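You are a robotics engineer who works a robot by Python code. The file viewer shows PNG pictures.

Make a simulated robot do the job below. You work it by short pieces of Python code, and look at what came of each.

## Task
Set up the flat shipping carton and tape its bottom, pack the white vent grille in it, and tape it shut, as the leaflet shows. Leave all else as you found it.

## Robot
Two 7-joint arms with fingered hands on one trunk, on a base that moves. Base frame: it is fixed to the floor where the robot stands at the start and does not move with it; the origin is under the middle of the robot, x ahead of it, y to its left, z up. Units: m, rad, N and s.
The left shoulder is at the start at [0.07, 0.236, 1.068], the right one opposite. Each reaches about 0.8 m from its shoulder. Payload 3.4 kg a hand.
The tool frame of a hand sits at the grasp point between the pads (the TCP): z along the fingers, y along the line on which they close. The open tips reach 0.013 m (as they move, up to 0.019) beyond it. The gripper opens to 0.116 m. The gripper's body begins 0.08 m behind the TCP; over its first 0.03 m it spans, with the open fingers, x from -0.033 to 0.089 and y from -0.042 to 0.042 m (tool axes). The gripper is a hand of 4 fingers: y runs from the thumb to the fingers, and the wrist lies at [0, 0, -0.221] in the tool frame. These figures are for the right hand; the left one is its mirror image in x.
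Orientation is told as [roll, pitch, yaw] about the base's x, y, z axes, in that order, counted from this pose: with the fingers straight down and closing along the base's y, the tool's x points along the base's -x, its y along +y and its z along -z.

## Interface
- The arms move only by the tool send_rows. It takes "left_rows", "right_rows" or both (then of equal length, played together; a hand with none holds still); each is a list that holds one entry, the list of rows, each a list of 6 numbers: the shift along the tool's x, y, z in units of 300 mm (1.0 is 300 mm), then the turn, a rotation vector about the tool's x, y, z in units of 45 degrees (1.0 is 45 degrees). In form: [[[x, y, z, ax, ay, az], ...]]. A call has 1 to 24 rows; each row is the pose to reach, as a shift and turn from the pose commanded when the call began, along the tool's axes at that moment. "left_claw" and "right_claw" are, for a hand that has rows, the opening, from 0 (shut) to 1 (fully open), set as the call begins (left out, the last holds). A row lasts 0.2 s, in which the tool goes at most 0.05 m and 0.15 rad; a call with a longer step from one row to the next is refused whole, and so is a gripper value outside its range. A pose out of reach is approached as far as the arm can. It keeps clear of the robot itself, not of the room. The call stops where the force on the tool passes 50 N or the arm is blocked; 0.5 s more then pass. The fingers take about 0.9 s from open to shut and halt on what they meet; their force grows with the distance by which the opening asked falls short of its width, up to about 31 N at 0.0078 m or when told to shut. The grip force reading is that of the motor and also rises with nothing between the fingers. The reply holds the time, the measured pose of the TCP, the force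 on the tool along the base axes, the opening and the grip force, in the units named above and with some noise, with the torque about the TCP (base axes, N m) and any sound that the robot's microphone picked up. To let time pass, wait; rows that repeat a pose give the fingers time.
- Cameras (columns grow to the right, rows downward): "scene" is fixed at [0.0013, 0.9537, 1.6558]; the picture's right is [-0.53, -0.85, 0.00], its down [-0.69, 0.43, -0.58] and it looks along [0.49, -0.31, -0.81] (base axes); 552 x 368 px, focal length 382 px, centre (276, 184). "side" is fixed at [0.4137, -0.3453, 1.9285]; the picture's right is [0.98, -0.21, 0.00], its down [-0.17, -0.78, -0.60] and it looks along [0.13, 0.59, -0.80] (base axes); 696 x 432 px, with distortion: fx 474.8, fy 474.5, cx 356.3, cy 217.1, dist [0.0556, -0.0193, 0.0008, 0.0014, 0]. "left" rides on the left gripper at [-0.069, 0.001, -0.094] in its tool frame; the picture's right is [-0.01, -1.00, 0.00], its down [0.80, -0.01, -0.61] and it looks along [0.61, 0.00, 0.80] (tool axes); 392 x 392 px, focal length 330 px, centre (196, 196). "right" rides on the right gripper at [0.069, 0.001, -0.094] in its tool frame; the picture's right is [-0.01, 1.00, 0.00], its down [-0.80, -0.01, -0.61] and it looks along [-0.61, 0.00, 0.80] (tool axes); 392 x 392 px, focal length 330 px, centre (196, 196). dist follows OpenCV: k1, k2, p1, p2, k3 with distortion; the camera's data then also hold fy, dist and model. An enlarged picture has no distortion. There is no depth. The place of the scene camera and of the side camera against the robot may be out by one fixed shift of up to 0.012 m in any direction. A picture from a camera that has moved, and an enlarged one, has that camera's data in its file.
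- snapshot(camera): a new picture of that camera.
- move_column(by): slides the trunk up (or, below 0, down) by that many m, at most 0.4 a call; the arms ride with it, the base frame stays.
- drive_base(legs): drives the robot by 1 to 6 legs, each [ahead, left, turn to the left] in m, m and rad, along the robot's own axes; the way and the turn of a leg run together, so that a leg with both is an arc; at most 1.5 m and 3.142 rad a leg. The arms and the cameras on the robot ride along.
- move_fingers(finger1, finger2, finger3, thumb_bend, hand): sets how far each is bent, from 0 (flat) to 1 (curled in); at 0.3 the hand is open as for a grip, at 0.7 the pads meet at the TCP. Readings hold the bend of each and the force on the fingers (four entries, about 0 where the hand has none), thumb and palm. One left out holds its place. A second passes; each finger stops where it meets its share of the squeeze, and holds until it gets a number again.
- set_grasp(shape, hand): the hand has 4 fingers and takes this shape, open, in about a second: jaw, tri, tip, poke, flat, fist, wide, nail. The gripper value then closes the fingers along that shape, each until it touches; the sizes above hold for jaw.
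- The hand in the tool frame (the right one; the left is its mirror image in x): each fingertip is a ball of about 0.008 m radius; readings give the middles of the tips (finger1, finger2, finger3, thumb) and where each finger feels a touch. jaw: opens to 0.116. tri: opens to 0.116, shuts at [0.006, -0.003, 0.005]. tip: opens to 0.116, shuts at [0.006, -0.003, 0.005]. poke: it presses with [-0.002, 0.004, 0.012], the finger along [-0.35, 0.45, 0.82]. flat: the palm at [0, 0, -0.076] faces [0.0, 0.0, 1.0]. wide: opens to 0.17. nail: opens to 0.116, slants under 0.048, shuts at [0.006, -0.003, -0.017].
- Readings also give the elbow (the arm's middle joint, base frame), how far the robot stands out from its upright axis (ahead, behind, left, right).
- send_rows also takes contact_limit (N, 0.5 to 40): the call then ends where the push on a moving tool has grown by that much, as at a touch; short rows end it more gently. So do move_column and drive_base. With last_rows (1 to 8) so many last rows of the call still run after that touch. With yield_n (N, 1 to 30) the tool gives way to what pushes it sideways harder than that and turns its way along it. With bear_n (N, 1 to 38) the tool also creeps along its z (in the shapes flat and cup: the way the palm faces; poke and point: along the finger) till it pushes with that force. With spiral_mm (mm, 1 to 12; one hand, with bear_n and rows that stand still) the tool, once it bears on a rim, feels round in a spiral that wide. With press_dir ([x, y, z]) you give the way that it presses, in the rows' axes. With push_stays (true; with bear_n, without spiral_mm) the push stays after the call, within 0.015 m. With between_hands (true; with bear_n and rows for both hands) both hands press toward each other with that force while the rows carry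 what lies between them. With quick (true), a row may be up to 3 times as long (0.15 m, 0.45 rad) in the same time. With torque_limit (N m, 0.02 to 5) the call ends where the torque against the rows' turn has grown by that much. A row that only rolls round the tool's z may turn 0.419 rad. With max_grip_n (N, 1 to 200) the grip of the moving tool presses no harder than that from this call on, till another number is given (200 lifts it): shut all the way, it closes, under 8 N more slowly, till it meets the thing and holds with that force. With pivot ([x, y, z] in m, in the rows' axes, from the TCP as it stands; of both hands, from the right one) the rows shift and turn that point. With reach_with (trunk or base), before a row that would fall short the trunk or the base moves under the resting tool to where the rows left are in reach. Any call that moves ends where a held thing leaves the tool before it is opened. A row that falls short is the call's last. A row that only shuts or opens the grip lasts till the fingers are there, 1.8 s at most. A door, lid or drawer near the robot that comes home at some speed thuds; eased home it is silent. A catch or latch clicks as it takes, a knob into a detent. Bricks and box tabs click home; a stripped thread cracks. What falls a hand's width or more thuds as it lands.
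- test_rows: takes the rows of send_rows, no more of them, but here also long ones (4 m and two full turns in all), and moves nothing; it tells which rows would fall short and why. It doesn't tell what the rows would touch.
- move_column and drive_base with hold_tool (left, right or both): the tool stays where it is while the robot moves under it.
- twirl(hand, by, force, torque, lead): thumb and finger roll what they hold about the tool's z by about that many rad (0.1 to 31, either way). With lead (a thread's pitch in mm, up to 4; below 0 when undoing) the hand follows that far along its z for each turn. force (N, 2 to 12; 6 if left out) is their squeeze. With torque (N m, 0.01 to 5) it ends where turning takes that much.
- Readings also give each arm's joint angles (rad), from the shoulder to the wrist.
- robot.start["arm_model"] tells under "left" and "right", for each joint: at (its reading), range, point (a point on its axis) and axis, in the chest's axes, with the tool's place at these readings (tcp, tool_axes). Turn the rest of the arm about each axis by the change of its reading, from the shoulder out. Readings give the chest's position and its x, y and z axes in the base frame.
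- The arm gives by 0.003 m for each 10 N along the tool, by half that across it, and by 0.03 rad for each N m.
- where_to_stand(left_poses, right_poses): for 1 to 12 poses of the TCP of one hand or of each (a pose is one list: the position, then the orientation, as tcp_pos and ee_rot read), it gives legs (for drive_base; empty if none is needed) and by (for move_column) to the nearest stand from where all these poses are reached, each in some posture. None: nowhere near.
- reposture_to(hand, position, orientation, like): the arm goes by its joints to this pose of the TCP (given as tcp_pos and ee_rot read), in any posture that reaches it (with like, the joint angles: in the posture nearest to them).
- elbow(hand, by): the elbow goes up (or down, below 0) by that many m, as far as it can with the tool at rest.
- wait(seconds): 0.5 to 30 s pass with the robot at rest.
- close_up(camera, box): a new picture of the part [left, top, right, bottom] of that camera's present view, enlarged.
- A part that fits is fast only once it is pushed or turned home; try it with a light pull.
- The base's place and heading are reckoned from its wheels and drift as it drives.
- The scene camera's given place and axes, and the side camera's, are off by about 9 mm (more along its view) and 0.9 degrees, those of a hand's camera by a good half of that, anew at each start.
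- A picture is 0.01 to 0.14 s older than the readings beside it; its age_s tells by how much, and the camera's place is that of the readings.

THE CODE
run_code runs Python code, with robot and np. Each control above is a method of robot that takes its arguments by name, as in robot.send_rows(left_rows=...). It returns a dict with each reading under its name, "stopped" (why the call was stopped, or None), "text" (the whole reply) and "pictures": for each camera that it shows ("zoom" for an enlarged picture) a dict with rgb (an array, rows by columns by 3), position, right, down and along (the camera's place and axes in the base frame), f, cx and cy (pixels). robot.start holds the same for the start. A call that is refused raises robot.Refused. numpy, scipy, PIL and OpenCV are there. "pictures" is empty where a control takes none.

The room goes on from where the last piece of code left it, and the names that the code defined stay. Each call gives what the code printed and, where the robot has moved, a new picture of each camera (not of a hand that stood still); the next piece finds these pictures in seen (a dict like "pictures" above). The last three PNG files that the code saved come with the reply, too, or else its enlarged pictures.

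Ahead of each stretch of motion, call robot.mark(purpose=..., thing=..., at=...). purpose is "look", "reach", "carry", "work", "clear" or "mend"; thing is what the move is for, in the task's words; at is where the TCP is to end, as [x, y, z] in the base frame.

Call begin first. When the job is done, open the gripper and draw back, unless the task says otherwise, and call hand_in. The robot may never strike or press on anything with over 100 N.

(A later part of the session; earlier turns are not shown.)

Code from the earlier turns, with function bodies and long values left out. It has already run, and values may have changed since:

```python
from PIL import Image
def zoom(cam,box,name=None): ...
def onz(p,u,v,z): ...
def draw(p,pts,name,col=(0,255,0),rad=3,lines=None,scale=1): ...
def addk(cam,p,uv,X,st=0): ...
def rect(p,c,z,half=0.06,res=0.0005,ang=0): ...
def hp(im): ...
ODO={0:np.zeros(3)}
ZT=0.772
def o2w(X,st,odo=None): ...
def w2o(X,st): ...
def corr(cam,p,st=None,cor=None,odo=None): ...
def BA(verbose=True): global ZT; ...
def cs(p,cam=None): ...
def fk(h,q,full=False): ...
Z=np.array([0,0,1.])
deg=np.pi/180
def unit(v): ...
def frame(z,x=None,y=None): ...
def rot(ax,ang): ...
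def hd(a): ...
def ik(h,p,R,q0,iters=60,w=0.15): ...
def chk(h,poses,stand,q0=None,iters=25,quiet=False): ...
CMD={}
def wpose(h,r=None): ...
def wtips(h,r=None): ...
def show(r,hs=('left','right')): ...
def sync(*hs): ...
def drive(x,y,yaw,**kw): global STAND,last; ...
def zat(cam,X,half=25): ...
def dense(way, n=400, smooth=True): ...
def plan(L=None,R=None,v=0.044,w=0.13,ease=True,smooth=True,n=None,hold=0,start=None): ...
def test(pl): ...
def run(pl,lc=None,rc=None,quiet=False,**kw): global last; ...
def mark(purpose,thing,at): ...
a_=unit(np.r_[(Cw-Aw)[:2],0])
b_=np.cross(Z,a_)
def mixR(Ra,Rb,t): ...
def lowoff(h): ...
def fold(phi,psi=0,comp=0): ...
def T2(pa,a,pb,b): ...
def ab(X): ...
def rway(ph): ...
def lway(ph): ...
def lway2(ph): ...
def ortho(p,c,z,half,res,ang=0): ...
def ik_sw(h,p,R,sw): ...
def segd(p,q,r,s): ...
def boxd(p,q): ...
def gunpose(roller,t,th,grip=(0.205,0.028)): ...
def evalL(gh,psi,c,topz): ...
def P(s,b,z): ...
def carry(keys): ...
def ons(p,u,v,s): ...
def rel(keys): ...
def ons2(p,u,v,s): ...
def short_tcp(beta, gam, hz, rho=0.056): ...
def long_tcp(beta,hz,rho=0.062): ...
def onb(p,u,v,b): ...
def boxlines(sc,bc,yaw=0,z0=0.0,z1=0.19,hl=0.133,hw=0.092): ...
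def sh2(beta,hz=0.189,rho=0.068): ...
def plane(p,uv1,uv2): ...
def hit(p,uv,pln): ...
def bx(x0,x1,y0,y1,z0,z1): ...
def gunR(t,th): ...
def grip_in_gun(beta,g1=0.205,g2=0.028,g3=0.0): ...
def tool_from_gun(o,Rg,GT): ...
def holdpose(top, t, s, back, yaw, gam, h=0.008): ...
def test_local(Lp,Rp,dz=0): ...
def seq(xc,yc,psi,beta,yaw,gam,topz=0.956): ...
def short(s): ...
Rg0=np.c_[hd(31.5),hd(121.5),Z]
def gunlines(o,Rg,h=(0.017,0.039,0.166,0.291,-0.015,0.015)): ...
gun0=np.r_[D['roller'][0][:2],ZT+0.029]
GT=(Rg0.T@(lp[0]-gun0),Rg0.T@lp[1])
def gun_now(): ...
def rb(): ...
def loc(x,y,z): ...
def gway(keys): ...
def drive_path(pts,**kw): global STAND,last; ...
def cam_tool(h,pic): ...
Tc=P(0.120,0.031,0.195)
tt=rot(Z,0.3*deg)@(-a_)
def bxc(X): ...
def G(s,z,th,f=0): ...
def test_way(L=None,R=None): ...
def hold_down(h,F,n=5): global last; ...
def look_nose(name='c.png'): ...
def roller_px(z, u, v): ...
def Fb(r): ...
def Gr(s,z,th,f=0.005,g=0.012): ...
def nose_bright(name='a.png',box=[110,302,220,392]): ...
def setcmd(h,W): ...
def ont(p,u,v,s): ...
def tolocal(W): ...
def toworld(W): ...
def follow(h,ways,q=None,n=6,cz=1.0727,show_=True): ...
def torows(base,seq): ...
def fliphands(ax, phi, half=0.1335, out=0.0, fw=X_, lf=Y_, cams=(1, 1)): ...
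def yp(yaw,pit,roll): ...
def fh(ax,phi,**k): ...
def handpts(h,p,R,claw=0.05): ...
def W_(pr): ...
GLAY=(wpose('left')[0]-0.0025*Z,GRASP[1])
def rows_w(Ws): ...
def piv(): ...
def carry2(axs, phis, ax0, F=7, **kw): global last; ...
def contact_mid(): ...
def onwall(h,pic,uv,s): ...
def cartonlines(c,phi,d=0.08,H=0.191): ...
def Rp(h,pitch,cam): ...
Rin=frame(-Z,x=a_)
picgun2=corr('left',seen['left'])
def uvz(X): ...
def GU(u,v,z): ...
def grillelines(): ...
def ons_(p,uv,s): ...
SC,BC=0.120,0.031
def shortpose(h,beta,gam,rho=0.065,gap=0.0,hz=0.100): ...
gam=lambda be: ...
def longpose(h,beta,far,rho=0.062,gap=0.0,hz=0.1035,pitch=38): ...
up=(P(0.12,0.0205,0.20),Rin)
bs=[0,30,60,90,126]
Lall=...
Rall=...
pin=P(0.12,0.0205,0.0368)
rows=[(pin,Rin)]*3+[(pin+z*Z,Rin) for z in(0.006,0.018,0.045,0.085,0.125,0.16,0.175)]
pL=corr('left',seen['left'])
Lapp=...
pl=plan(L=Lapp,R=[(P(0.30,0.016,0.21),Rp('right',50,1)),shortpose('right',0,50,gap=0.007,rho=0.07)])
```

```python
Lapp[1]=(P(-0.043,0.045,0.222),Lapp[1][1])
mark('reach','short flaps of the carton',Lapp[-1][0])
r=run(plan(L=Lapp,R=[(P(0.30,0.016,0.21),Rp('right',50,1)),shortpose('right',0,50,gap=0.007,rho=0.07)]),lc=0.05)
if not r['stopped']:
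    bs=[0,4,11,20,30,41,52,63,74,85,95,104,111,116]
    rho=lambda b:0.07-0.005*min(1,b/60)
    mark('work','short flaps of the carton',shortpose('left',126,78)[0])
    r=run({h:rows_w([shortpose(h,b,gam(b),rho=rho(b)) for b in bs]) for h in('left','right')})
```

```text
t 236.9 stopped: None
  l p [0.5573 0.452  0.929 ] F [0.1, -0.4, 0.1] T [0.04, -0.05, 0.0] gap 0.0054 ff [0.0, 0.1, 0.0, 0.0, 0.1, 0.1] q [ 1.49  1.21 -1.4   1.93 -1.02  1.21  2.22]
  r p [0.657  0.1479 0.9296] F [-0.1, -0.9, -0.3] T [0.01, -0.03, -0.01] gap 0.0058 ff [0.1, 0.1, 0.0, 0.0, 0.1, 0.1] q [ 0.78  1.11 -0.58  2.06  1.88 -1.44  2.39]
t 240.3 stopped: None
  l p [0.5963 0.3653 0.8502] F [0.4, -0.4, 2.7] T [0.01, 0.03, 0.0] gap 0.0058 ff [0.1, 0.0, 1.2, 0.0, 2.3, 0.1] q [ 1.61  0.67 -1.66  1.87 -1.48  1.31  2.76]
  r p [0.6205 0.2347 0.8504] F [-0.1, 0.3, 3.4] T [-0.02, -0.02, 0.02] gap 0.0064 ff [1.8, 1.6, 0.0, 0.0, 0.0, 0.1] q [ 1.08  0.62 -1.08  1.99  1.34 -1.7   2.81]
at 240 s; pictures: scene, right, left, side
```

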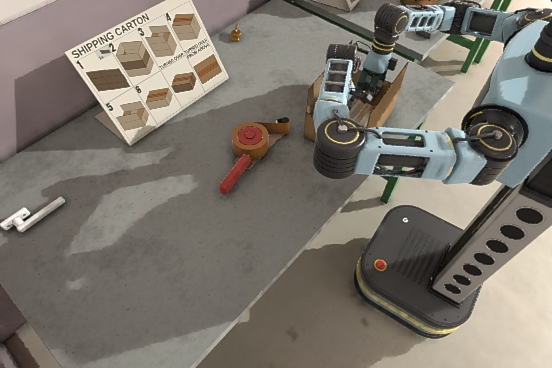

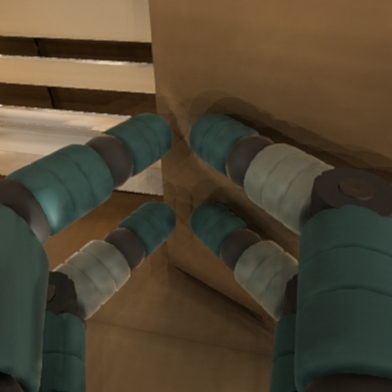

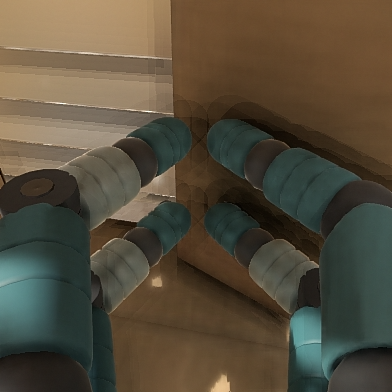

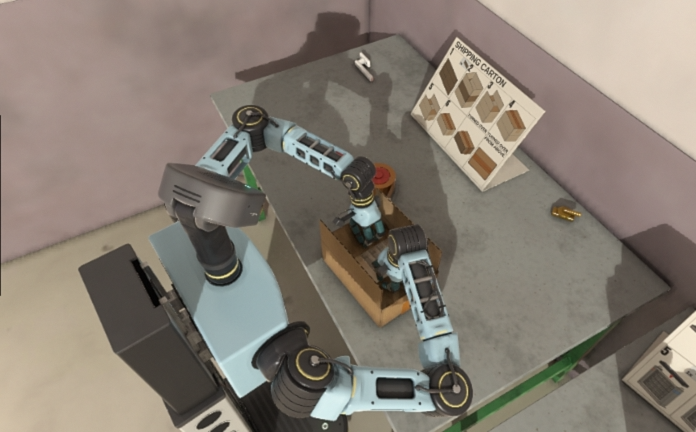

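```python
bs=[119,122,124.5,127,129,131]
r=run({h:rows_w([shortpose(h,b,78) for b in bs]) for h in('left','right')},contact_limit=5)
def flapangle(h):
    sg=1 if h=='left' else -1;t=wtips(h);t=t[np.argsort(t@a_*sg)[:2]].mean(0);q=ab(t);x=(q[0]-(SC-sg*0.132))*sg;z=q[2]-0.0985
    return np.degrees(np.arctan2(x,z)+np.arcsin(0.0095/np.hypot(x,z)))
print(flapangle('left'),flapangle('right'))
r=robot.wait(seconds=2.5);last=r;show(r);print(r['left_mean force'],r['right_mean force'])
```

```text
t 242.4 stopped: stopped in row 6 (left hand): the force on the tool changed by as much as was asked; the commanded pose now lies on the row's line, as far along as the tool got
  l p [0.5951 0.367  0.8357] F [-0.8, -3.1, 4.2] T [0.02, 0.01, 0.03] gap 0.0054 ff [0.0, 0.0, 2.1, 0.0, 3.2, 0.0] q [ 1.59  0.67 -1.67  1.86 -1.51  1.28  2.75]
  r p [0.6209 0.2318 0.8354] F [-2.5, 1.6, 3.0] T [-0.04, -0.01, -0.01] gap 0.0064 ff [2.0, 2.1, 0.0, 0.1, 0.1, 0.1] q [ 1.05  0.63 -1.09  1.99  1.31 -1.67  2.79]
127.02606416627685 125.47625050534545
t 244.9 stopped: None
  l p [0.5952 0.367  0.8358] F [1.0, -2.8, 2.6] T [0.01, 0.02, 0.02] gap 0.0057 ff [0.0, 0.0, 1.9, 0.0, 3.0, 0.1] q [ 1.59  0.68 -1.67  1.87 -1.51  1.28  2.75]
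  r p [0.6206 0.2322 0.8359] F [-1.8, 3.0, 3.3] T [0.03, 0.02, -0.01] gap 0.0061 ff [1.6, 2.6, 0.1, 0.1, 0.0, 0.0] q [ 1.05  0.63 -1.09  2.    1.31 -1.67  2.8 ]
[1.26, -3.33, 3.57] [-1.14, 3.3, 2.74]
at 245 s; pictures: scene, right, left, side
```

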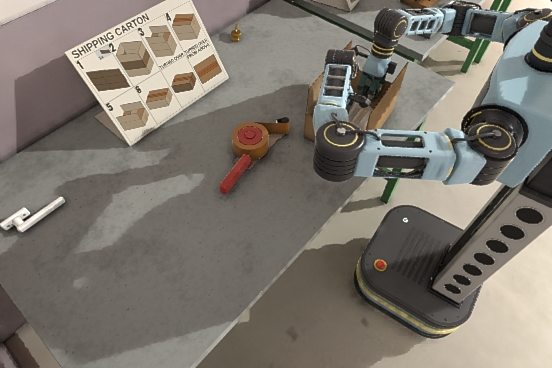

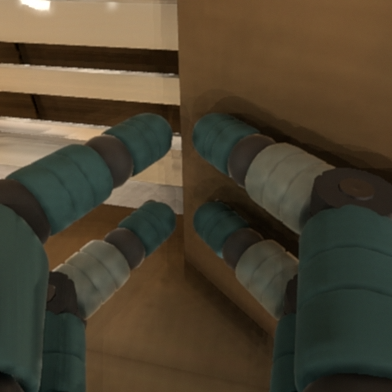

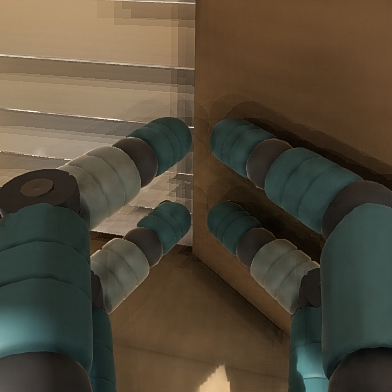

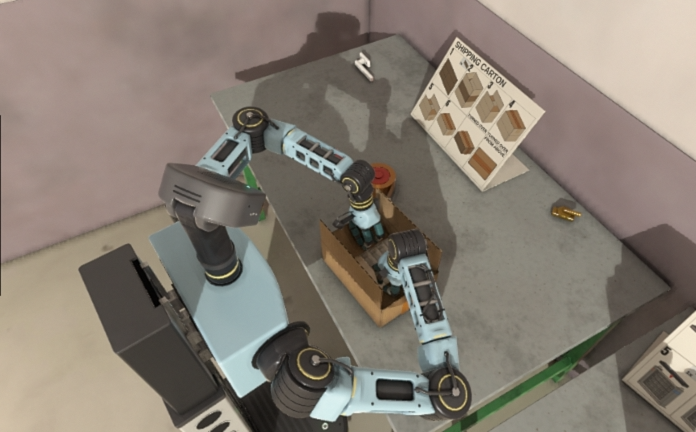

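```python
bs=[121,112,102,92,82,74,70]
mark('clear','short flaps of the carton',shortpose('left',70,78)[0])
r=run({h:rows_w([shortpose(h,b,78) for b in bs]) for h in('left','right')})
```

```text
t 246.8 stopped: None
  l p [0.5926 0.378  0.8952] F [-0.5, -0.1, 0.0] T [0.02, 0.02, -0.03] gap 0.006 ff [0.0, 0.0, 0.1, 0.0, 0.1, 0.1] q [ 1.68  0.7  -1.59  1.86 -1.39  1.4   2.73]
  r p [0.6246 0.223  0.8956] F [0.8, -0.4, -0.1] T [-0.01, -0.04, -0.02] gap 0.0063 ff [0.1, 0.1, 0.0, 0.0, 0.1, 0.1] q [ 1.14  0.63 -1.    2.01  1.43 -1.79  2.83]
at 247 s; pictures: scene, right, left, side
```

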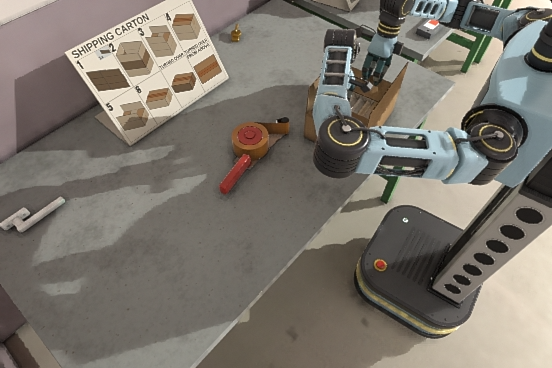

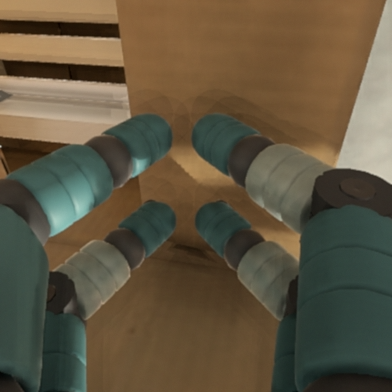

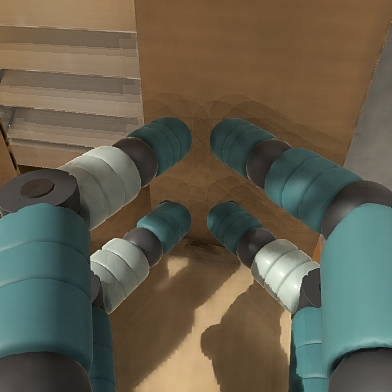

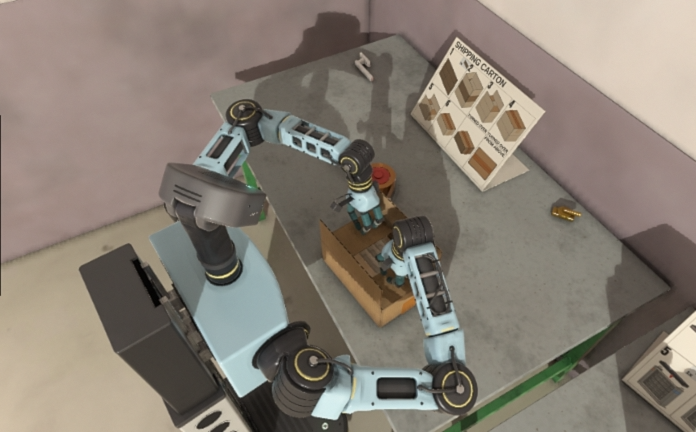

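```python
def shortlines(h,beta):
    sg=1 if h=='left' else -1;b=beta*deg;hg=P(SC-sg*0.132,BC,0.0995);d=sg*a_*np.sin(b)+Z*np.cos(b)
    return [hg-0.0865*b_,hg-0.0865*b_+0.089*d,hg+0.0865*b_+0.089*d,hg+0.0865*b_]
za=cs(zoom('side',[315,195,445,320]));zb=cs(zoom('scene',[300,35,420,155]))
Image.fromarray(za['rgb']).save('z1.png')
draw(za,None,'z2.png',lines=[shortlines(h,b) for h in('left','right') for b in(80,90)])
draw(zb,None,'z3.png',lines=[shortlines(h,b) for h in('left','right') for b in(80,90)])
```

```text
at 247 s; pictures: z1.png, z2.png, z3.png
```

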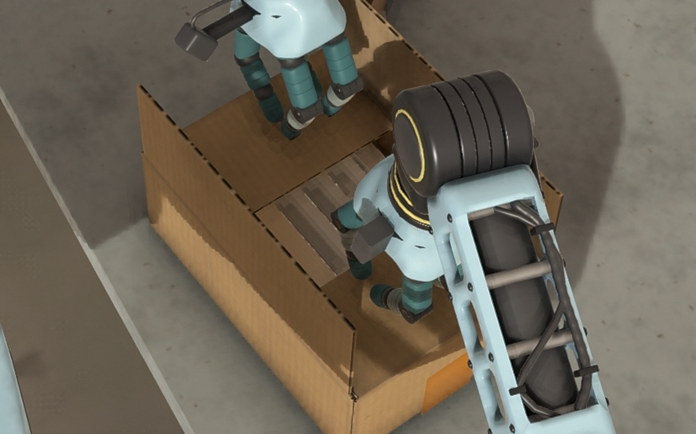

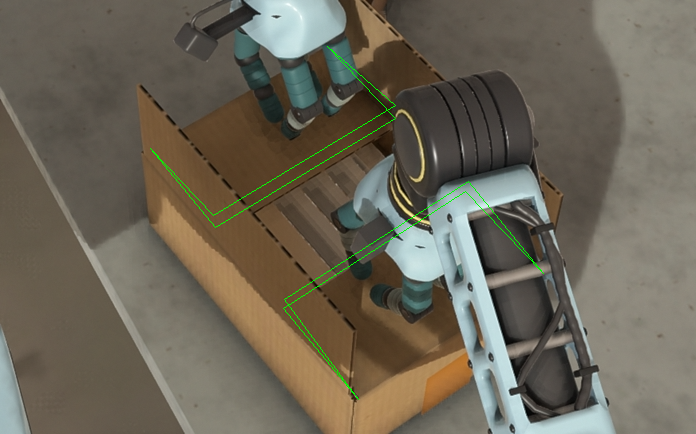

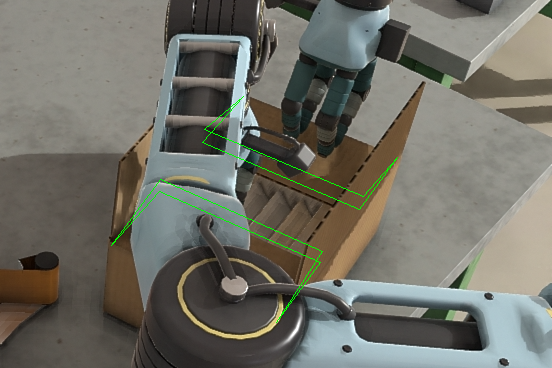

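```python
def longpose(h,beta,far,rho=0.062,gap=0.0,hz=0.1035,pitch=38,ds=-0.028):
    inw=-far*b_
    R=Rp(h,pitch,far);b=beta*deg;d=inw*np.sin(b)+Z*np.cos(b);n=-inw*np.cos(b)+Z*np.sin(b)
    tp=[R@np.array([x,y,0.005]) for x in(-0.019,0.019) for y in(-0.011,0.011)]
    t0=min(tp,key=lambda t:(t@n+1e-3*(t@inw)*(-1)+1e-3*t[2]))
    hinge=P(SC+ds,BC+far*0.0905,hz-0.0015);p=hinge+rho*d+n*(0.008+0.0015+gap)-t0
    return p+a_*((hinge-p)@a_),R
def tp_(h,far,b,z,pit,s): return (P(s,BC+far*b,z),Rp(h,pit,far))
La=[tp_('left',-1,0.0,0.195,68,0.052),tp_('left',-1,0.055,0.228,53,0.065),tp_('left',-1,0.118,0.218,41,0.085),longpose('left',0,-1,gap=0.008)]
Ra=[tp_('right',1,0.0,0.195,68,0.185),tp_('right',1,0.055,0.228,53,0.16),tp_('right',1,0.118,0.218,41,0.115),longpose('right',0,1,gap=0.008)]
print(test_way(L=La+[longpose('left',b,-1) for b in(0,45,94)],R=Ra+[longpose('right',b,1) for b in(0,45,94)]))
pl=plan(L=La,R=Ra)
for h in pl:
  for pr in pl[h]:
    p,R=W_(pr);H=handpts(h,p,R,0.05);out=[]
    for k,v in H.items():
        q=np.array([ab(x) for x in v]);bb=np.abs(q[:,1]-BC)
        if bb.min()<0.095 and bb.max()>0.086 and k!='wrist': out.append('%s %.3f'%(k,q[:,2].min()))
    print(h[0],ab(p).round(3),out)
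```

```text
every row is in reach
l [0.045 0.045 0.158] []
l [0.052 0.031 0.194] ['cam 0.261']
l [0.057 0.011 0.215] []
l [ 0.064 -0.019  0.228] []
l [ 0.073 -0.053  0.226] ['tip 0.204', 'knuckle 0.223']
l [ 0.083 -0.084  0.22 ] ['tip 0.197', 'knuckle 0.211']
l [ 0.091 -0.095  0.193] []
l [ 0.092 -0.096  0.176] []
r [0.194 0.017 0.158] []
r [0.185 0.031 0.194] ['cam 0.261']
r [0.176 0.052 0.215] []
r [0.163 0.081 0.228] []
r [0.143 0.115 0.226] ['tip 0.204', 'knuckle 0.223']
r [0.119 0.146 0.22 ] ['tip 0.197', 'knuckle 0.211']
r [0.096 0.157 0.193] []
r [0.092 0.158 0.176] []
at 247 s; pictures: scene, side
```

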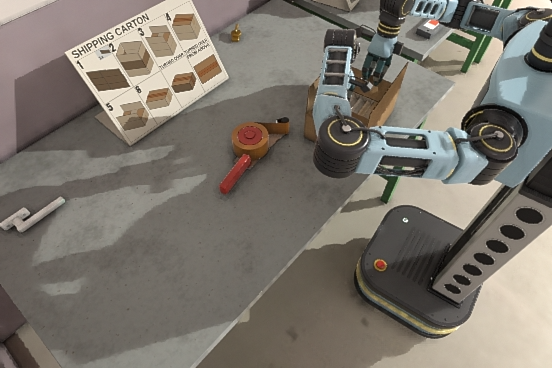

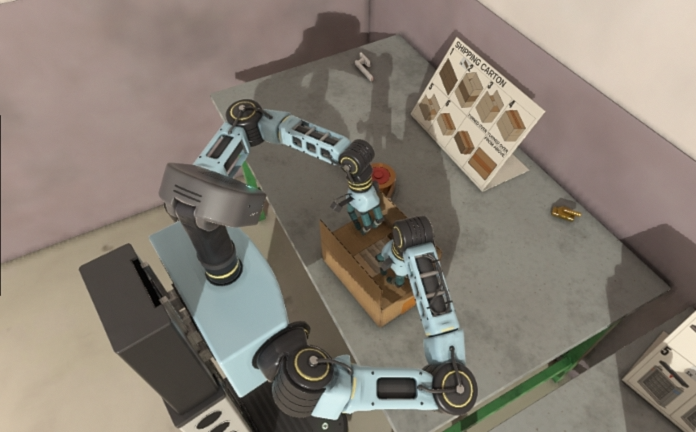

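```python
La[2]=tp_('left',-1,0.122,0.225,41,0.085);Ra[2]=tp_('right',1,0.122,0.225,41,0.115)
La[1]=tp_('left',-1,0.055,0.233,53,0.065);Ra[1]=tp_('right',1,0.055,0.233,53,0.16)
mark('reach','long flaps of the carton',La[-1][0])
r=run(plan(L=La,R=Ra,v=0.032))
if not r['stopped']:
    mark('work','long flaps of the carton',longpose('left',92,-1)[0])
    bs=[0,5,13,22,32,43,54,64,72,78]
    r=run({'left':rows_w([longpose('left',b,-1) for b in bs]),'right':rows_w([longpose('right',b,1) for b in bs])})
```

```text
t 250.0 stopped: None
  l p [0.4818 0.2751 0.9346] F [0.4, -0.2, 0.2] T [0.01, 0.02, 0.03] gap 0.006 ff [0.1, 0.0, 0.0, 0.0, 0.0, 0.0] q [ 1.42  1.23 -1.46  2.52 -1.28  0.74  2.7 ]
  r p [0.7126 0.3771 0.9326] F [0.1, -0.2, -0.2] T [-0.01, -0.01, 0.03] gap 0.0064 ff [0.0, 0.0, 0.0, 0.0, 0.0, 0.1] q [ 1.07  0.32 -0.78  1.32  1.6  -1.36  2.3 ]
t 252.6 stopped: None
  l p [0.5494 0.3042 0.8965] F [-1.6, -3.2, 4.7] T [0.09, -0.03, 0.03] gap 0.0057 ff [0.0, 0.0, 5.2, 0.0, 0.1, 0.1] q [ 1.33  1.09 -1.48  2.22 -1.21  0.76  2.47]
  r p [0.6431 0.3474 0.8982] F [2.0, 1.8, 4.8] T [-0.02, 0.04, 0.02] gap 0.0057 ff [0.0, 5.2, 0.1, 0.1, 0.0, 0.0] q [ 0.86  0.48 -0.79  1.72  1.53 -1.27  2.45]
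at 253 s; pictures: scene, right, left, side
```

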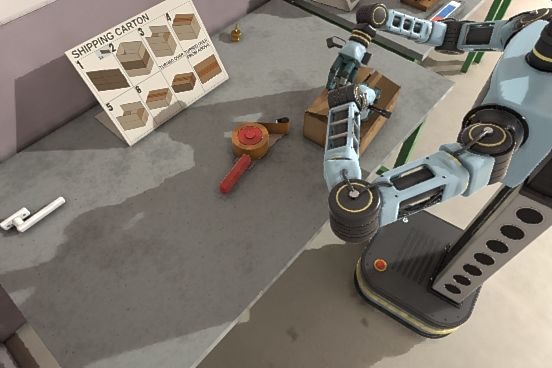

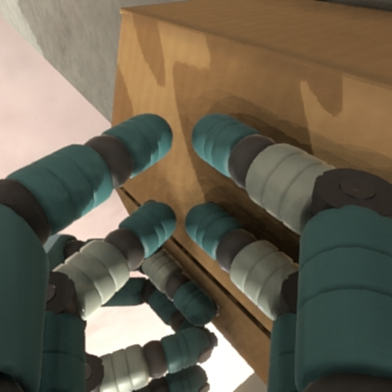

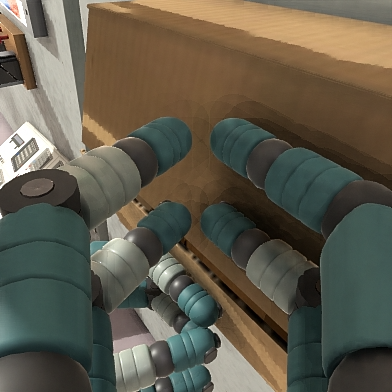

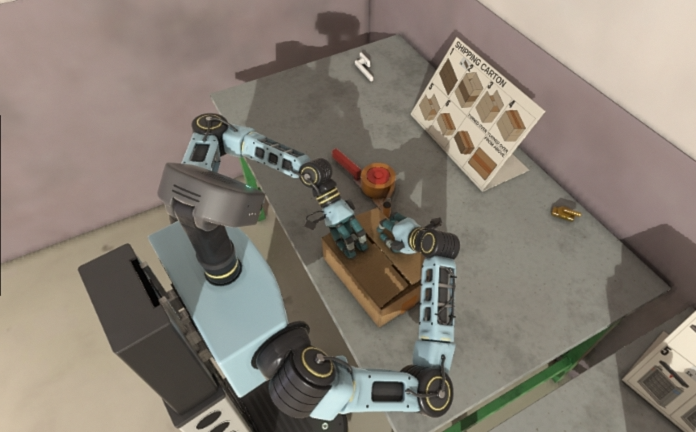

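```python
bs=[82,86,89,91.5,93.5,95.5]
r=run({'left':rows_w([longpose('left',b,-1) for b in bs]),'right':rows_w([longpose('right',b,1) for b in bs])},contact_limit=7)
print([ab(t).round(4) for t in wtips('left')],[ab(t).round(4) for t in wtips('right')])
r=robot.wait(seconds=2.5);last=r;show(r);print(r['left_mean force'],r['right_mean force'])
za=cs(zoom('side',[305,190,455,335]));draw(za,None,'z1.png',lines=boxlines(SC,BC,0,0,0.1045))
```

```text
t 255.0 stopped: stopped in row 4 (left hand): the force on the tool changed by as much as was asked (hand on the other arm); the commanded pose now lies on the row's line, as far along as the tool got
  l p [0.5732 0.3147 0.8847] F [-0.4, -1.5, 3.1] T [0.07, -0.2, -0.03] gap 0.0057 ff [0.1, 0.0, 3.5, 0.0, 0.0, 0.1] q [ 1.3   1.03 -1.47  2.1  -1.19  0.77  2.38]
  r p [0.6207 0.3344 0.8844] F [1.4, 0.5, 3.1] T [-0.07, 0.19, 0.0] gap 0.0057 ff [0.0, 3.4, 0.0, 0.1, 0.0, 0.0] q [ 0.78  0.53 -0.79  1.83  1.51 -1.24  2.49]
[array([ 0.1026, -0.0146,  0.1309]), array([0.1026, 0.0235, 0.1302]), array([0.0888, 0.0238, 0.1118]), array([ 0.0894, -0.0148,  0.1136])] [array([0.097 , 0.0753, 0.114 ]), array([0.096 , 0.0371, 0.1118]), array([0.0822, 0.0378, 0.1314]), array([0.0819, 0.0736, 0.13  ])]
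t 257.5 stopped: None
  l p [0.5735 0.3158 0.8833] F [-2.9, -1.4, 3.8] T [0.05, -0.15, -0.05] gap 0.0048 ff [0.0, 0.0, 3.3, 0.1, 1.5, 0.1] q [ 1.3   1.02 -1.47  2.1  -1.18  0.77  2.38]
  r p [0.6211 0.3348 0.8833] F [2.7, 1.3, 2.2] T [-0.06, 0.18, 0.05] gap 0.006 ff [0.1, 2.0, 0.0, 0.0, 0.0, 0.1] q [ 0.78  0.53 -0.79  1.83  1.5  -1.24  2.49]
[-2.69, -0.87, 4.06] [2.76, 0.4, 3.42]
at 258 s; pictures: scene, right, left, side, z1.png
```

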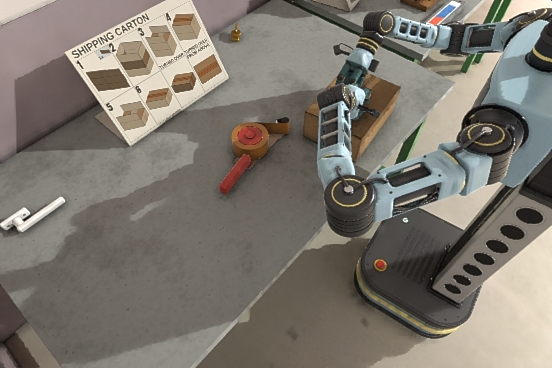

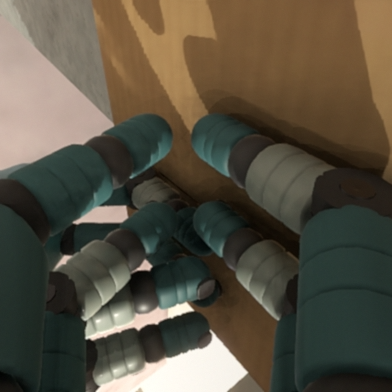

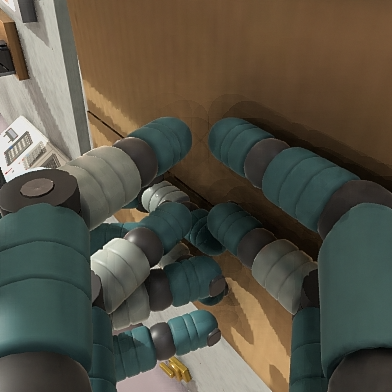

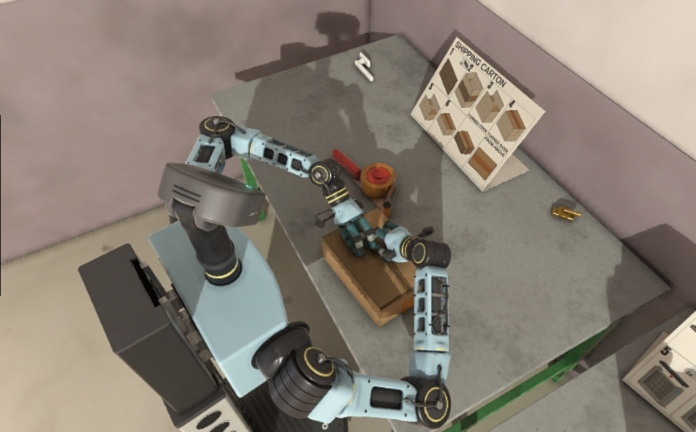

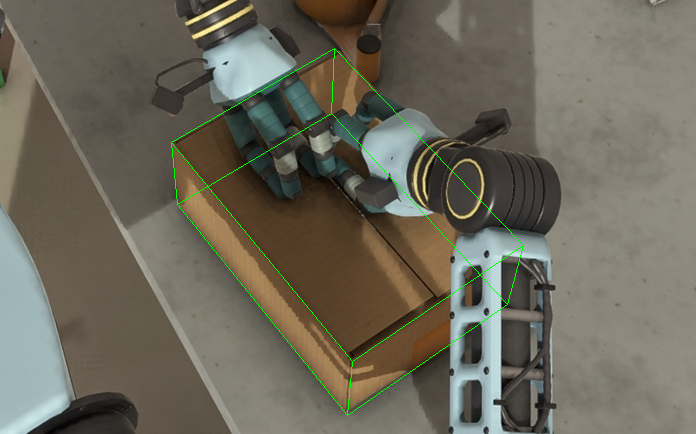

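```python
def gunfrom(tcp,dyaw):
    Rg=rot(Z,dyaw*deg)@Rg0;o=tcp-Rg@GT[0];o[2]=gun0[2];return o,Rg
zb=cs(zoom('scene',[205,105,305,205]))
o1,Rg1=gunfrom(GLAY[0].copy(),-4)
draw(zb,None,'z1.png',lines=gunlines(o1,Rg1))
draw(picgun2,None,'z2.png',lines=gunlines(o1,Rg1),scale=2)
print(o1,ab(o1))
```

```text
[0.6878 0.4948 0.7885] [-0.0274  0.1818  0.029 ]
at 258 s; pictures: z1.png, z2.png
```

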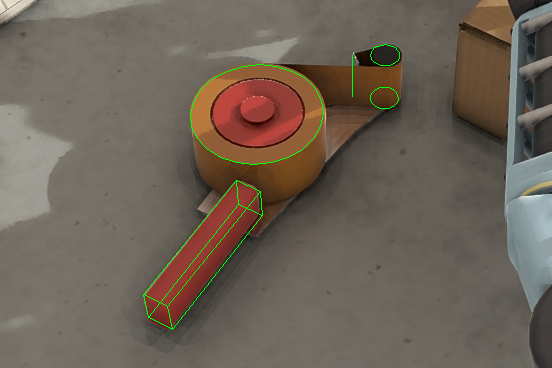

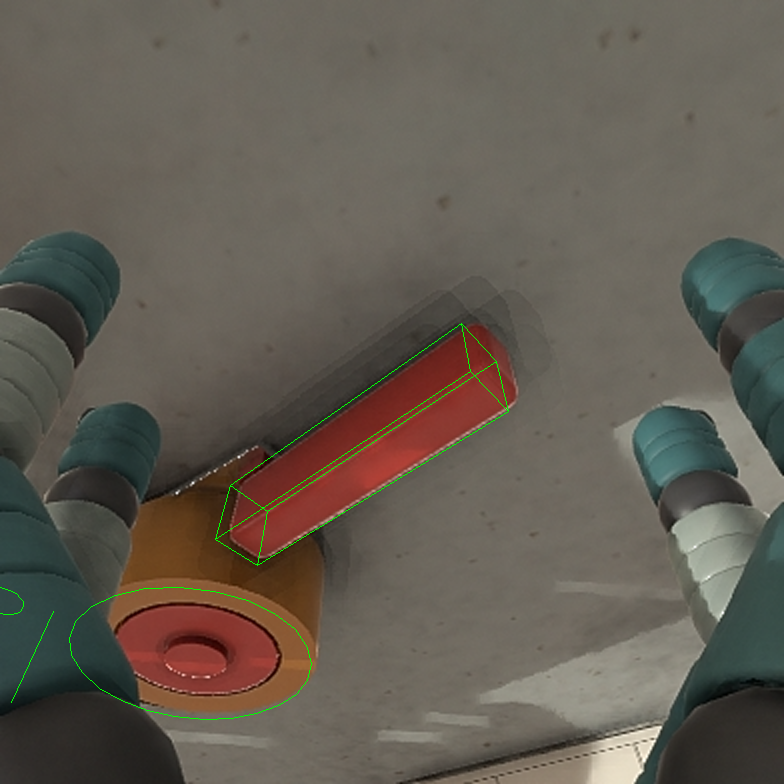

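```python
o1=o1+0.0015*Rg1[:,1]
GR2=tool_from_gun(o1,Rg1,GT)
Tc0=Tc.copy()
oT=P(0.2341,-0.5528,0);hT=0.429+ODO[3][2]
def atT(W):   # world pose meant for stand T (trunk 0.087 lower) -> same robot-frame pose here
    RT=rot(Z,hT);o,R=rb();l=RT.T@(W[0]-np.r_[oT[:2],0]);return (o+R@l+0.087*Z,R@RT.T@W[1])
Tc=P(SC,BC,0.108)
H1=holdpose(Tc,tt,0.062,0,45,21)
print('H1',ab(H1[0]),'at here',ab(atT(H1)[0]))
pl_,Rl_=W_(CMD['left']);pr_,Rr_=W_(CMD['right'])
Wl=[(pl_-0.02*b_-0.012*a_+0.045*Z,Rl_),(P(-0.04,0.04,0.185),mixR(Rl_,GR2[1],0.35)),(P(-0.19,0.165,0.13),mixR(Rl_,GR2[1],0.88)),(GR2[0]+0.05*Z,GR2[1])]
Hpre=atT((H1[0]+0.008*Z,H1[1]))
Wr=[(pr_+0.02*b_+0.012*a_+0.045*Z,Rr_),(P(0.10,0.12,0.205),mixR(Rr_,Hpre[1],0.45)),Hpre]
pl=plan(L=Wl,R=Wr);test(pl)
for a,b in zip(pl['left'],pl['right']):
    A=handpts('left',*W_(a),0.45);B=handpts('right',*W_(b),0.9)
    d=min(np.linalg.norm(x-y) for x in np.vstack(list(A.values())) for y in np.vstack(list(B.values())))
    print(ab(W_(a)[0]).round(3),ab(W_(b)[0]).round(3),'d %.3f'%d,'zmin %.3f %.3f'%(A['tip'][:,2].min()-ZT,B['tip'][:,2].min()-ZT))
follow('right',[tolocal(w) for w in Wr]);
```

```text
H1 [0.0565 0.0322 0.1355] at here [-0.0475  0.1897  0.2225]
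rows 18 | every row is in reach
left fingertips at the last pose, as now bent (base frame): [[0.601, 0.698, 0.826], [0.618, 0.666, 0.839], [0.638, 0.677, 0.838], [0.62, 0.708, 0.826]]
right fingertips at the last pose, as now bent (base frame): [[0.701, 0.522, 1.005], [0.696, 0.51, 0.97], [0.676, 0.518, 0.97], [0.681, 0.531, 1.004]]
[ 0.087 -0.006  0.145] [0.096 0.06  0.138] d 0.012 zmin 0.104 0.076
[ 0.078 -0.015  0.172] [0.102 0.071 0.162] d 0.029 zmin 0.130 0.100
[ 0.063 -0.007  0.177] [0.104 0.075 0.169] d 0.036 zmin 0.134 0.107
[0.034 0.006 0.181] [0.106 0.081 0.175] d 0.041 zmin 0.138 0.113
[-0.     0.021  0.184] [0.107 0.088 0.182] d 0.028 zmin 0.141 0.118
[-0.035  0.038  0.185] [0.108 0.097 0.188] d 0.048 zmin 0.143 0.124
[-0.059  0.051  0.183] [0.107 0.103 0.192] d 0.069 zmin 0.142 0.128
[-0.084  0.07   0.178] [0.106 0.109 0.196] d 0.092 zmin 0.138 0.132
[-0.11   0.092  0.169] [0.105 0.114 0.199] d 0.119 zmin 0.132 0.136
[-0.135  0.115  0.159] [0.102 0.118 0.203] d 0.148 zmin 0.124 0.141
[-0.159  0.137  0.148] [0.099 0.121 0.206] d 0.175 zmin 0.116 0.146
[-0.178  0.155  0.138] [0.092 0.125 0.209] d 0.191 zmin 0.109 0.151
[-0.191  0.166  0.129] [0.081 0.13  0.212] d 0.194 zmin 0.103 0.157
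[-0.205  0.176  0.118] [0.06  0.141 0.217] d 0.188 zmin 0.093 0.166
[-0.218  0.185  0.107] [0.033 0.153 0.221] d 0.174 zmin 0.083 0.175
[-0.227  0.192  0.096] [0.002 0.168 0.225] d 0.154 zmin 0.074 0.186
[-0.232  0.196  0.086] [-0.032  0.183  0.229] d 0.127 zmin 0.064 0.196
[-0.233  0.196  0.081] [-0.047  0.19   0.231] d 0.112 zmin 0.061 0.201
r err 0.000 [ 0.92  0.51 -0.77  1.75  1.59 -1.32  2.52] elb [ 0.28 -0.35  0.94]
r err 0.000 [ 1.03  0.53 -0.84  1.87  1.25 -1.19  2.31] elb [ 0.29 -0.36  0.96]
r err 0.000 [ 1.15  0.1  -1.1   1.54  0.52 -0.87  2.16] elb [ 0.32 -0.24  0.97]
at 258 s; pictures: scene, side
```

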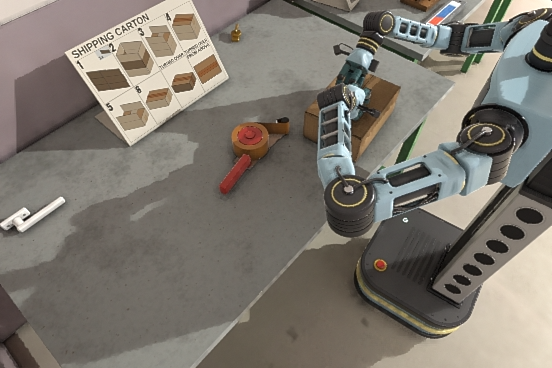

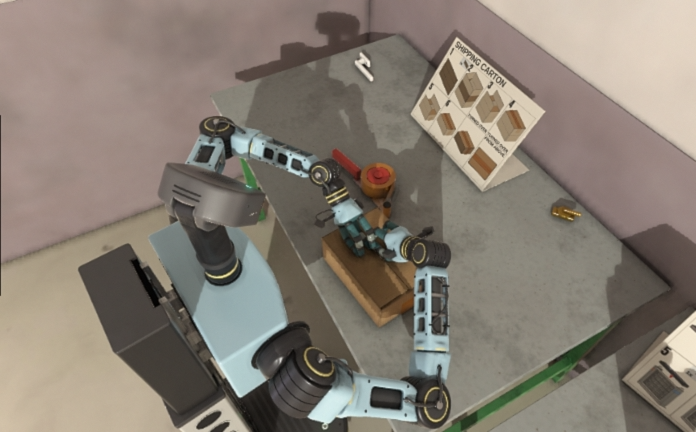

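```python
mark('clear','long flaps of the carton',Wl[0][0])
r=run({'left':rows_w([(pl_-0.006*b_-0.003*a_+0.01*Z,Rl_),(pl_-0.014*b_-0.008*a_+0.03*Z,Rl_),(pl_-0.02*b_-0.014*a_+0.05*Z,Rl_)]),
       'right':rows_w([(pr_+0.006*b_+0.003*a_+0.01*Z,Rr_),(pr_+0.014*b_+0.008*a_+0.03*Z,Rr_),(pr_+0.02*b_+0.014*a_+0.05*Z,Rr_)])})
mark('reach','tape gun',GR2[0])
Rwait=(P(0.115,0.11,0.215),mixR(Rr_,Hpre[1],0.6))
r=run(plan(L=Wl[1:-1]+[(GR2[0]+0.035*Z,GR2[1])],R=[Rwait]),lc=0.45)
pL=corr('left',robot.snapshot(camera='left')['pictures']['left'])
draw(pL,wtips('left'),'z1.png',lines=gunlines(o1,Rg1),scale=2)
```

```text
t 259.6 stopped: None
  l p [0.5507 0.3211 0.9305] F [0.2, -0.3, -0.6] T [0.02, 0.03, -0.01] gap 0.0054 ff [0.0, 0.0, 0.0, 0.1, 0.1, 0.0] q [ 1.37  1.12 -1.4   2.2  -1.11  0.85  2.45]
  r p [0.6437 0.33   0.9324] F [0.3, 0.5, 0.6] T [0.0, 0.02, -0.01] gap 0.006 ff [0.1, 0.0, 0.0, 0.0, 0.1, 0.0] q [ 0.89  0.52 -0.74  1.78  1.57 -1.33  2.52]
t 263.0 stopped: None
  l p [0.6188 0.6906 0.8225] F [0.3, 0.7, 0.3] T [0.05, -0.02, 0.02] gap 0.0521 ff [0.0, 0.0, 0.0, 0.0, 0.1, 0.0] q [ 1.38  0.76 -1.33  0.81 -1.43  1.53  0.09]
  r p [0.6774 0.3363 0.9737] F [0.5, 0.7, 1.2] T [0.0, 0.0, 0.04] gap 0.006 ff [0.0, 0.1, 0.0, 0.1, 0.0, 0.1] q [ 0.93  0.62 -0.8   2.06  1.09 -1.14  2.26]
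at 263 s; pictures: scene, right, left, side, z1.png
```

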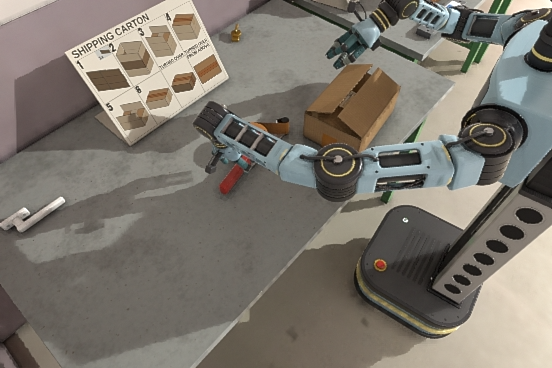

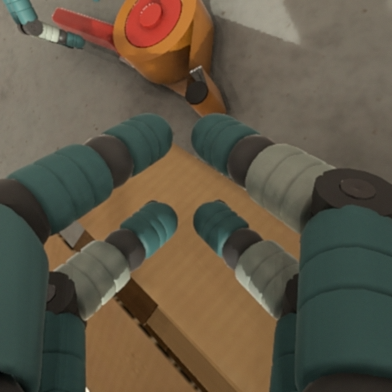

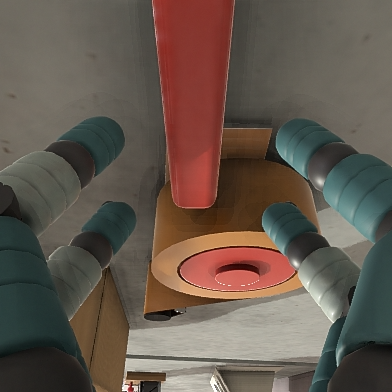

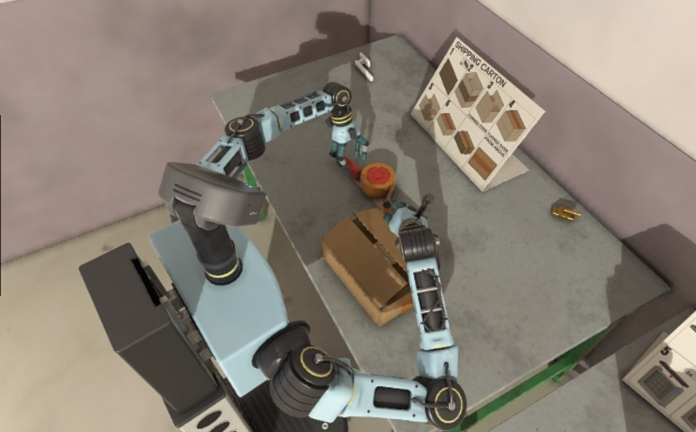

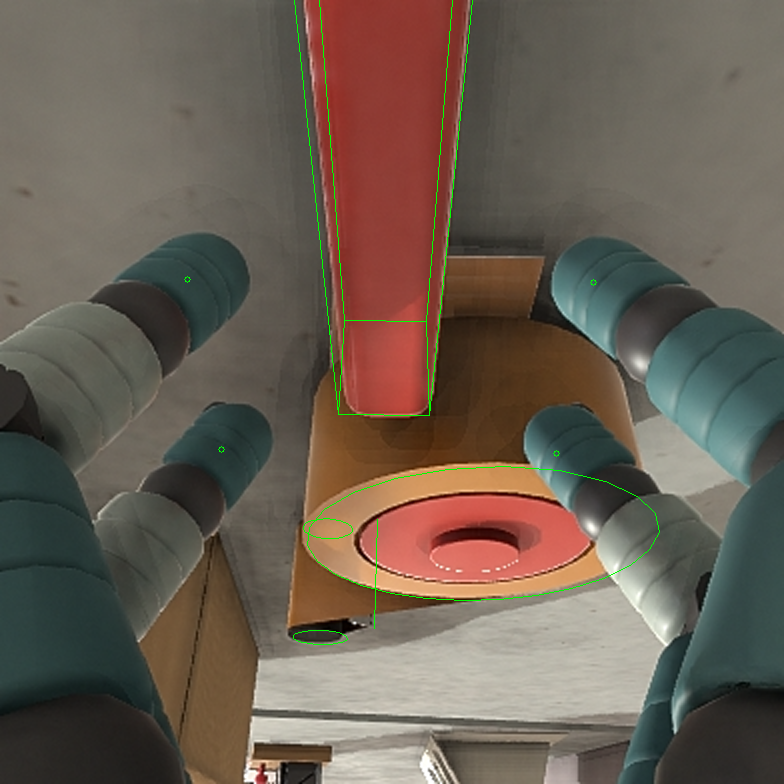

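```python
err=wpose('left')[0]-W_(CMD['left'])[0];print('err',err,'GR2',GR2[0])
tg=GR2[0]-0.7*err-0.0015*Rg1[:,0]
r=run(plan(L=[(tg,GR2[1])],v=0.016))
r=run({'left':[CMD['left']]*2},lc=0)
print(wpose('left')[0]-GR2[0],r['left_fingertips'],r['left_touch'])
```

```text
err [ 0.0001  0.0019 -0.0032] GR2 [0.6187 0.6888 0.7907]
t 264.5 stopped: None
  l p [0.6176 0.6876 0.7889] F [-0.2, -0.5, -0.7] T [-0.02, 0.04, 0.0] gap 0.0521 ff [0.1, 0.0, 0.0, 0.1, 0.0, 0.1] q [ 1.32  0.76 -1.34  0.81 -1.43  1.46  0.08]
t 266.6 stopped: None
  l p [0.6176 0.6876 0.7884] F [0.0, 0.3, -0.3] T [-0.04, 0.04, -0.04] gap 0.0165 ff [29.5, 27.9, 26.9, 0.1, 30.7, 0.0] q [ 1.32  0.76 -1.34  0.81 -1.43  1.46  0.08]
[-0.0011 -0.0011 -0.0023] [[-0.0187, 0.0155, 0.0055], [0.0181, 0.0163, 0.0047], [0.0191, -0.0143, 0.004], [-0.0192, -0.0153, 0.0036]] [[-0.0192, 0.0122, 0.0039], [0.0187, 0.0111, 0.0037], [0.0193, -0.0111, 0.0043], [-0.0184, -0.0096, 0.0032]]
at 267 s; pictures: scene, left, side
```

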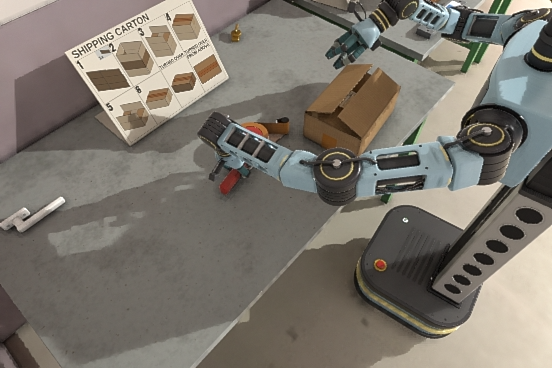

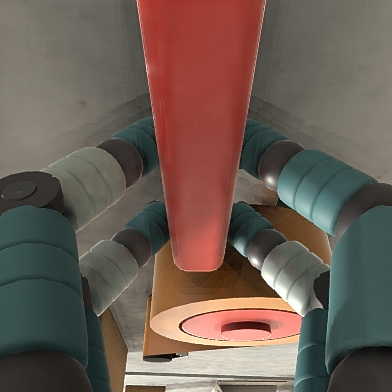

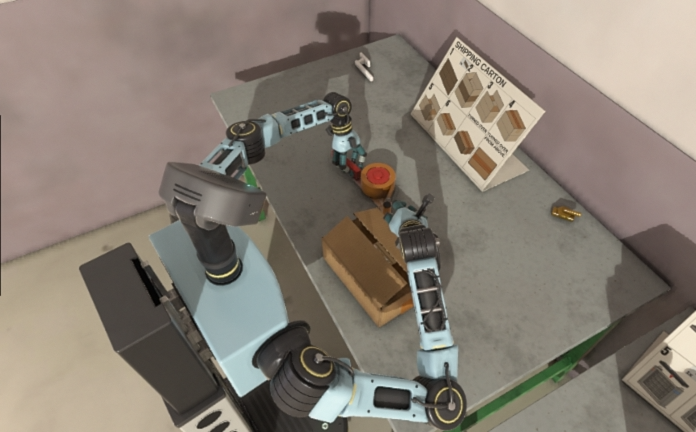

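```python
GT_old=GT
GT=(np.array([0.0283,0.2022,0.0000]),GT[1])
Gw=G(0.21,0.075,58,0.035)
p0,R0w=W_(CMD['left']);Lw=atT(Gw)
Wl=[(p0+0.045*Z,R0w),(p0*0.5+Lw[0]*0.5-0.035*a_,mixR(R0w,Lw[1],0.45)),Lw]
Wr=[(Rwait[0]*0.8+Hpre[0]*0.2+0.005*Z,mixR(Rwait[1],Hpre[1],0.3)),(Rwait[0]*0.5+Hpre[0]*0.5+0.005*Z,mixR(Rwait[1],Hpre[1],0.7)),Hpre]
pl=plan(L=Wl,R=Wr);test(pl)
def gunpts(W):
    Rg=W[1]@GT[1].T;o=W[0]-Rg@GT[0];return np.vstack([np.array(l) for l in gunlines(o,Rg)]),o
for a,b in zip(pl['left'],pl['right']):
    A,o=gunpts(W_(a));A=np.vstack([A]+list(handpts('left',*W_(a),0.15).values()));B=np.vstack(list(handpts('right',*W_(b),0.9).values()))
    d=np.linalg.norm(A[:,None]-B[None],axis=2).min()
    print('roller',ab(o).round(3),'R',ab(W_(b)[0]).round(3),'d %.3f'%d,'zmin %.3f %.3f'%(A[:,2].min()-ZT,B[:,2].min()-ZT))
cross=[G(0.08,0.10,78,0.075),G(-0.06,0.095,92,0.07),G(-0.155,0.04,98,0.02),G(-0.163,-0.043,98)]
tape=[G(-0.128,-0.043,98),G(-0.131,0.002,97),G(-0.07,0.0058,89),G(0.04,0.0062,70),G(0.118,0.003,44),G(0.156,-0.014,10),G(0.145,-0.052,10),G(0.116,-0.033,52),G(0.19,-0.025,48)]
print(test_way(L=Wl+[atT(w) for w in cross+tape]))
```

```text
rows 17 | every row is in reach
left fingertips at the last pose, as now bent (base frame): [[0.63, 0.767, 1.217], [0.626, 0.744, 1.187], [0.637, 0.72, 1.203], [0.64, 0.742, 1.234]]
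right fingertips at the last pose, as now bent (base frame): [[0.701, 0.522, 1.005], [0.697, 0.511, 0.969], [0.676, 0.518, 0.97], [0.681, 0.531, 1.004]]
roller [-0.028  0.18   0.044] R [0.103 0.116 0.219] d 0.192 zmin 0.019 0.166
roller [-0.028  0.178  0.078] R [0.081 0.126 0.223] d 0.153 zmin 0.053 0.174
roller [-0.035  0.168  0.08 ] R [0.075 0.129 0.224] d 0.143 zmin 0.054 0.177
roller [-0.048  0.161  0.087] R [0.069 0.133 0.225] d 0.133 zmin 0.060 0.179
roller [-0.065  0.157  0.098] R [0.062 0.136 0.226] d 0.125 zmin 0.071 0.181
roller [-0.083  0.154  0.112] R [0.054 0.14  0.226] d 0.117 zmin 0.084 0.183
roller [-0.101  0.153  0.127] R [0.046 0.144 0.227] d 0.111 zmin 0.099 0.186
roller [-0.116  0.153  0.141] R [0.037 0.148 0.228] d 0.105 zmin 0.114 0.188
roller [-0.125  0.153  0.151] R [0.029 0.152 0.228] d 0.100 zmin 0.126 0.190
roller [-0.135  0.155  0.161] R [0.021 0.156 0.228] d 0.097 zmin 0.136 0.191
roller [-0.144  0.16   0.172] R [0.012 0.161 0.229] d 0.095 zmin 0.149 0.193
roller [-0.154  0.168  0.185] R [0.002 0.165 0.229] d 0.092 zmin 0.164 0.194
roller [-0.164  0.177  0.201] R [-0.008  0.171  0.23 ] d 0.086 zmin 0.181 0.196
roller [-0.173  0.189  0.218] R [-0.019  0.176  0.23 ] d 0.082 zmin 0.201 0.197
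roller [-0.182  0.202  0.237] R [-0.03   0.181  0.23 ] d 0.080 zmin 0.222 0.199
roller [-0.19   0.217  0.259] R [-0.042  0.187  0.23 ] d 0.081 zmin 0.247 0.200
roller [-0.194  0.224  0.27 ] R [-0.047  0.19   0.231] d 0.083 zmin 0.258 0.201
left: row 7 (row 7: the arm would meet the other arm; short by 0.007 m and 0.0 rad)
at 267 s; pictures: scene, side
```

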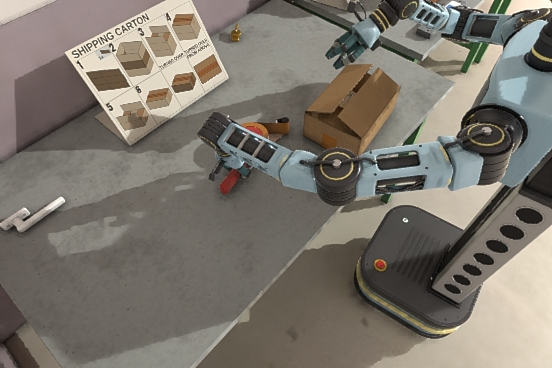

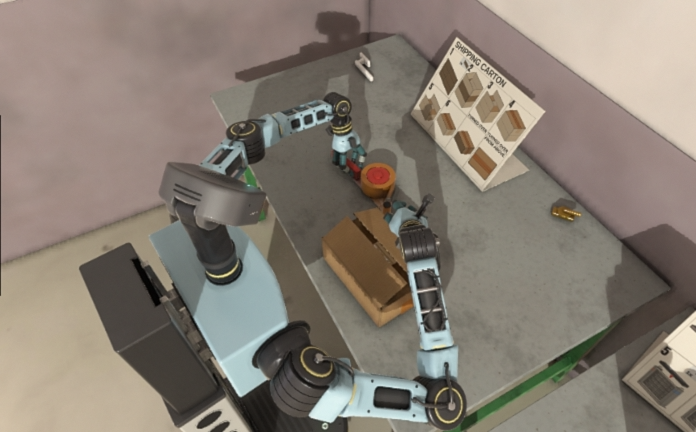

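```python
mark('carry','tape gun',Gw[0])
r=run(pl,rc=0.9)
if not r['stopped']:
    r=drive(oT[0],oT[1],hT/deg)
    print(ab(rb()[0]),ab(wpose('right')[0]),ab(H1[0]))
```

```text
t 271.4 stopped: None
  l p [0.6319 0.7421 1.211 ] F [0.6, -0.2, -3.7] T [0.19, 0.11, 0.02] gap 0.0165 ff [29.2, 32.1, 26.5, 0.1, 32.7, 0.0] q [ 1.72  1.31 -1.14  1.62 -1.71  0.87 -0.8 ]
  r p [0.6872 0.5179 0.9903] F [0.0, 0.1, 0.4] T [-0.01, 0.03, 0.0] gap 0.1033 ff [0.0, 0.0, 0.1, 0.0, 0.1, 0.0] q [ 1.1   0.11 -1.08  1.58  0.48 -0.87  2.14]
t 273.7 stopped: None
  l p [0.522  0.585  1.2088] F [0.7, -0.1, -3.7] T [0.25, 0.05, -0.02] gap 0.0163 ff [29.1, 32.0, 26.7, 0.0, 32.1, 0.0] q [ 1.72  1.31 -1.14  1.62 -1.71  0.86 -0.79]
  r p [0.5816 0.3602 0.9883] F [-0.1, 0.5, 0.0] T [-0.01, 0.02, 0.01] gap 0.1033 ff [0.1, 0.1, 0.0, 0.1, 0.0, 0.0] q [ 1.1   0.11 -1.08  1.58  0.48 -0.87  2.14]
[0.1174, -0.04, 0.43]
[ 0.2305 -0.556  -0.7595] [0.0535 0.0306 0.2288] [0.0565 0.0322 0.1355]
at 274 s; pictures: scene, right, left, side
```

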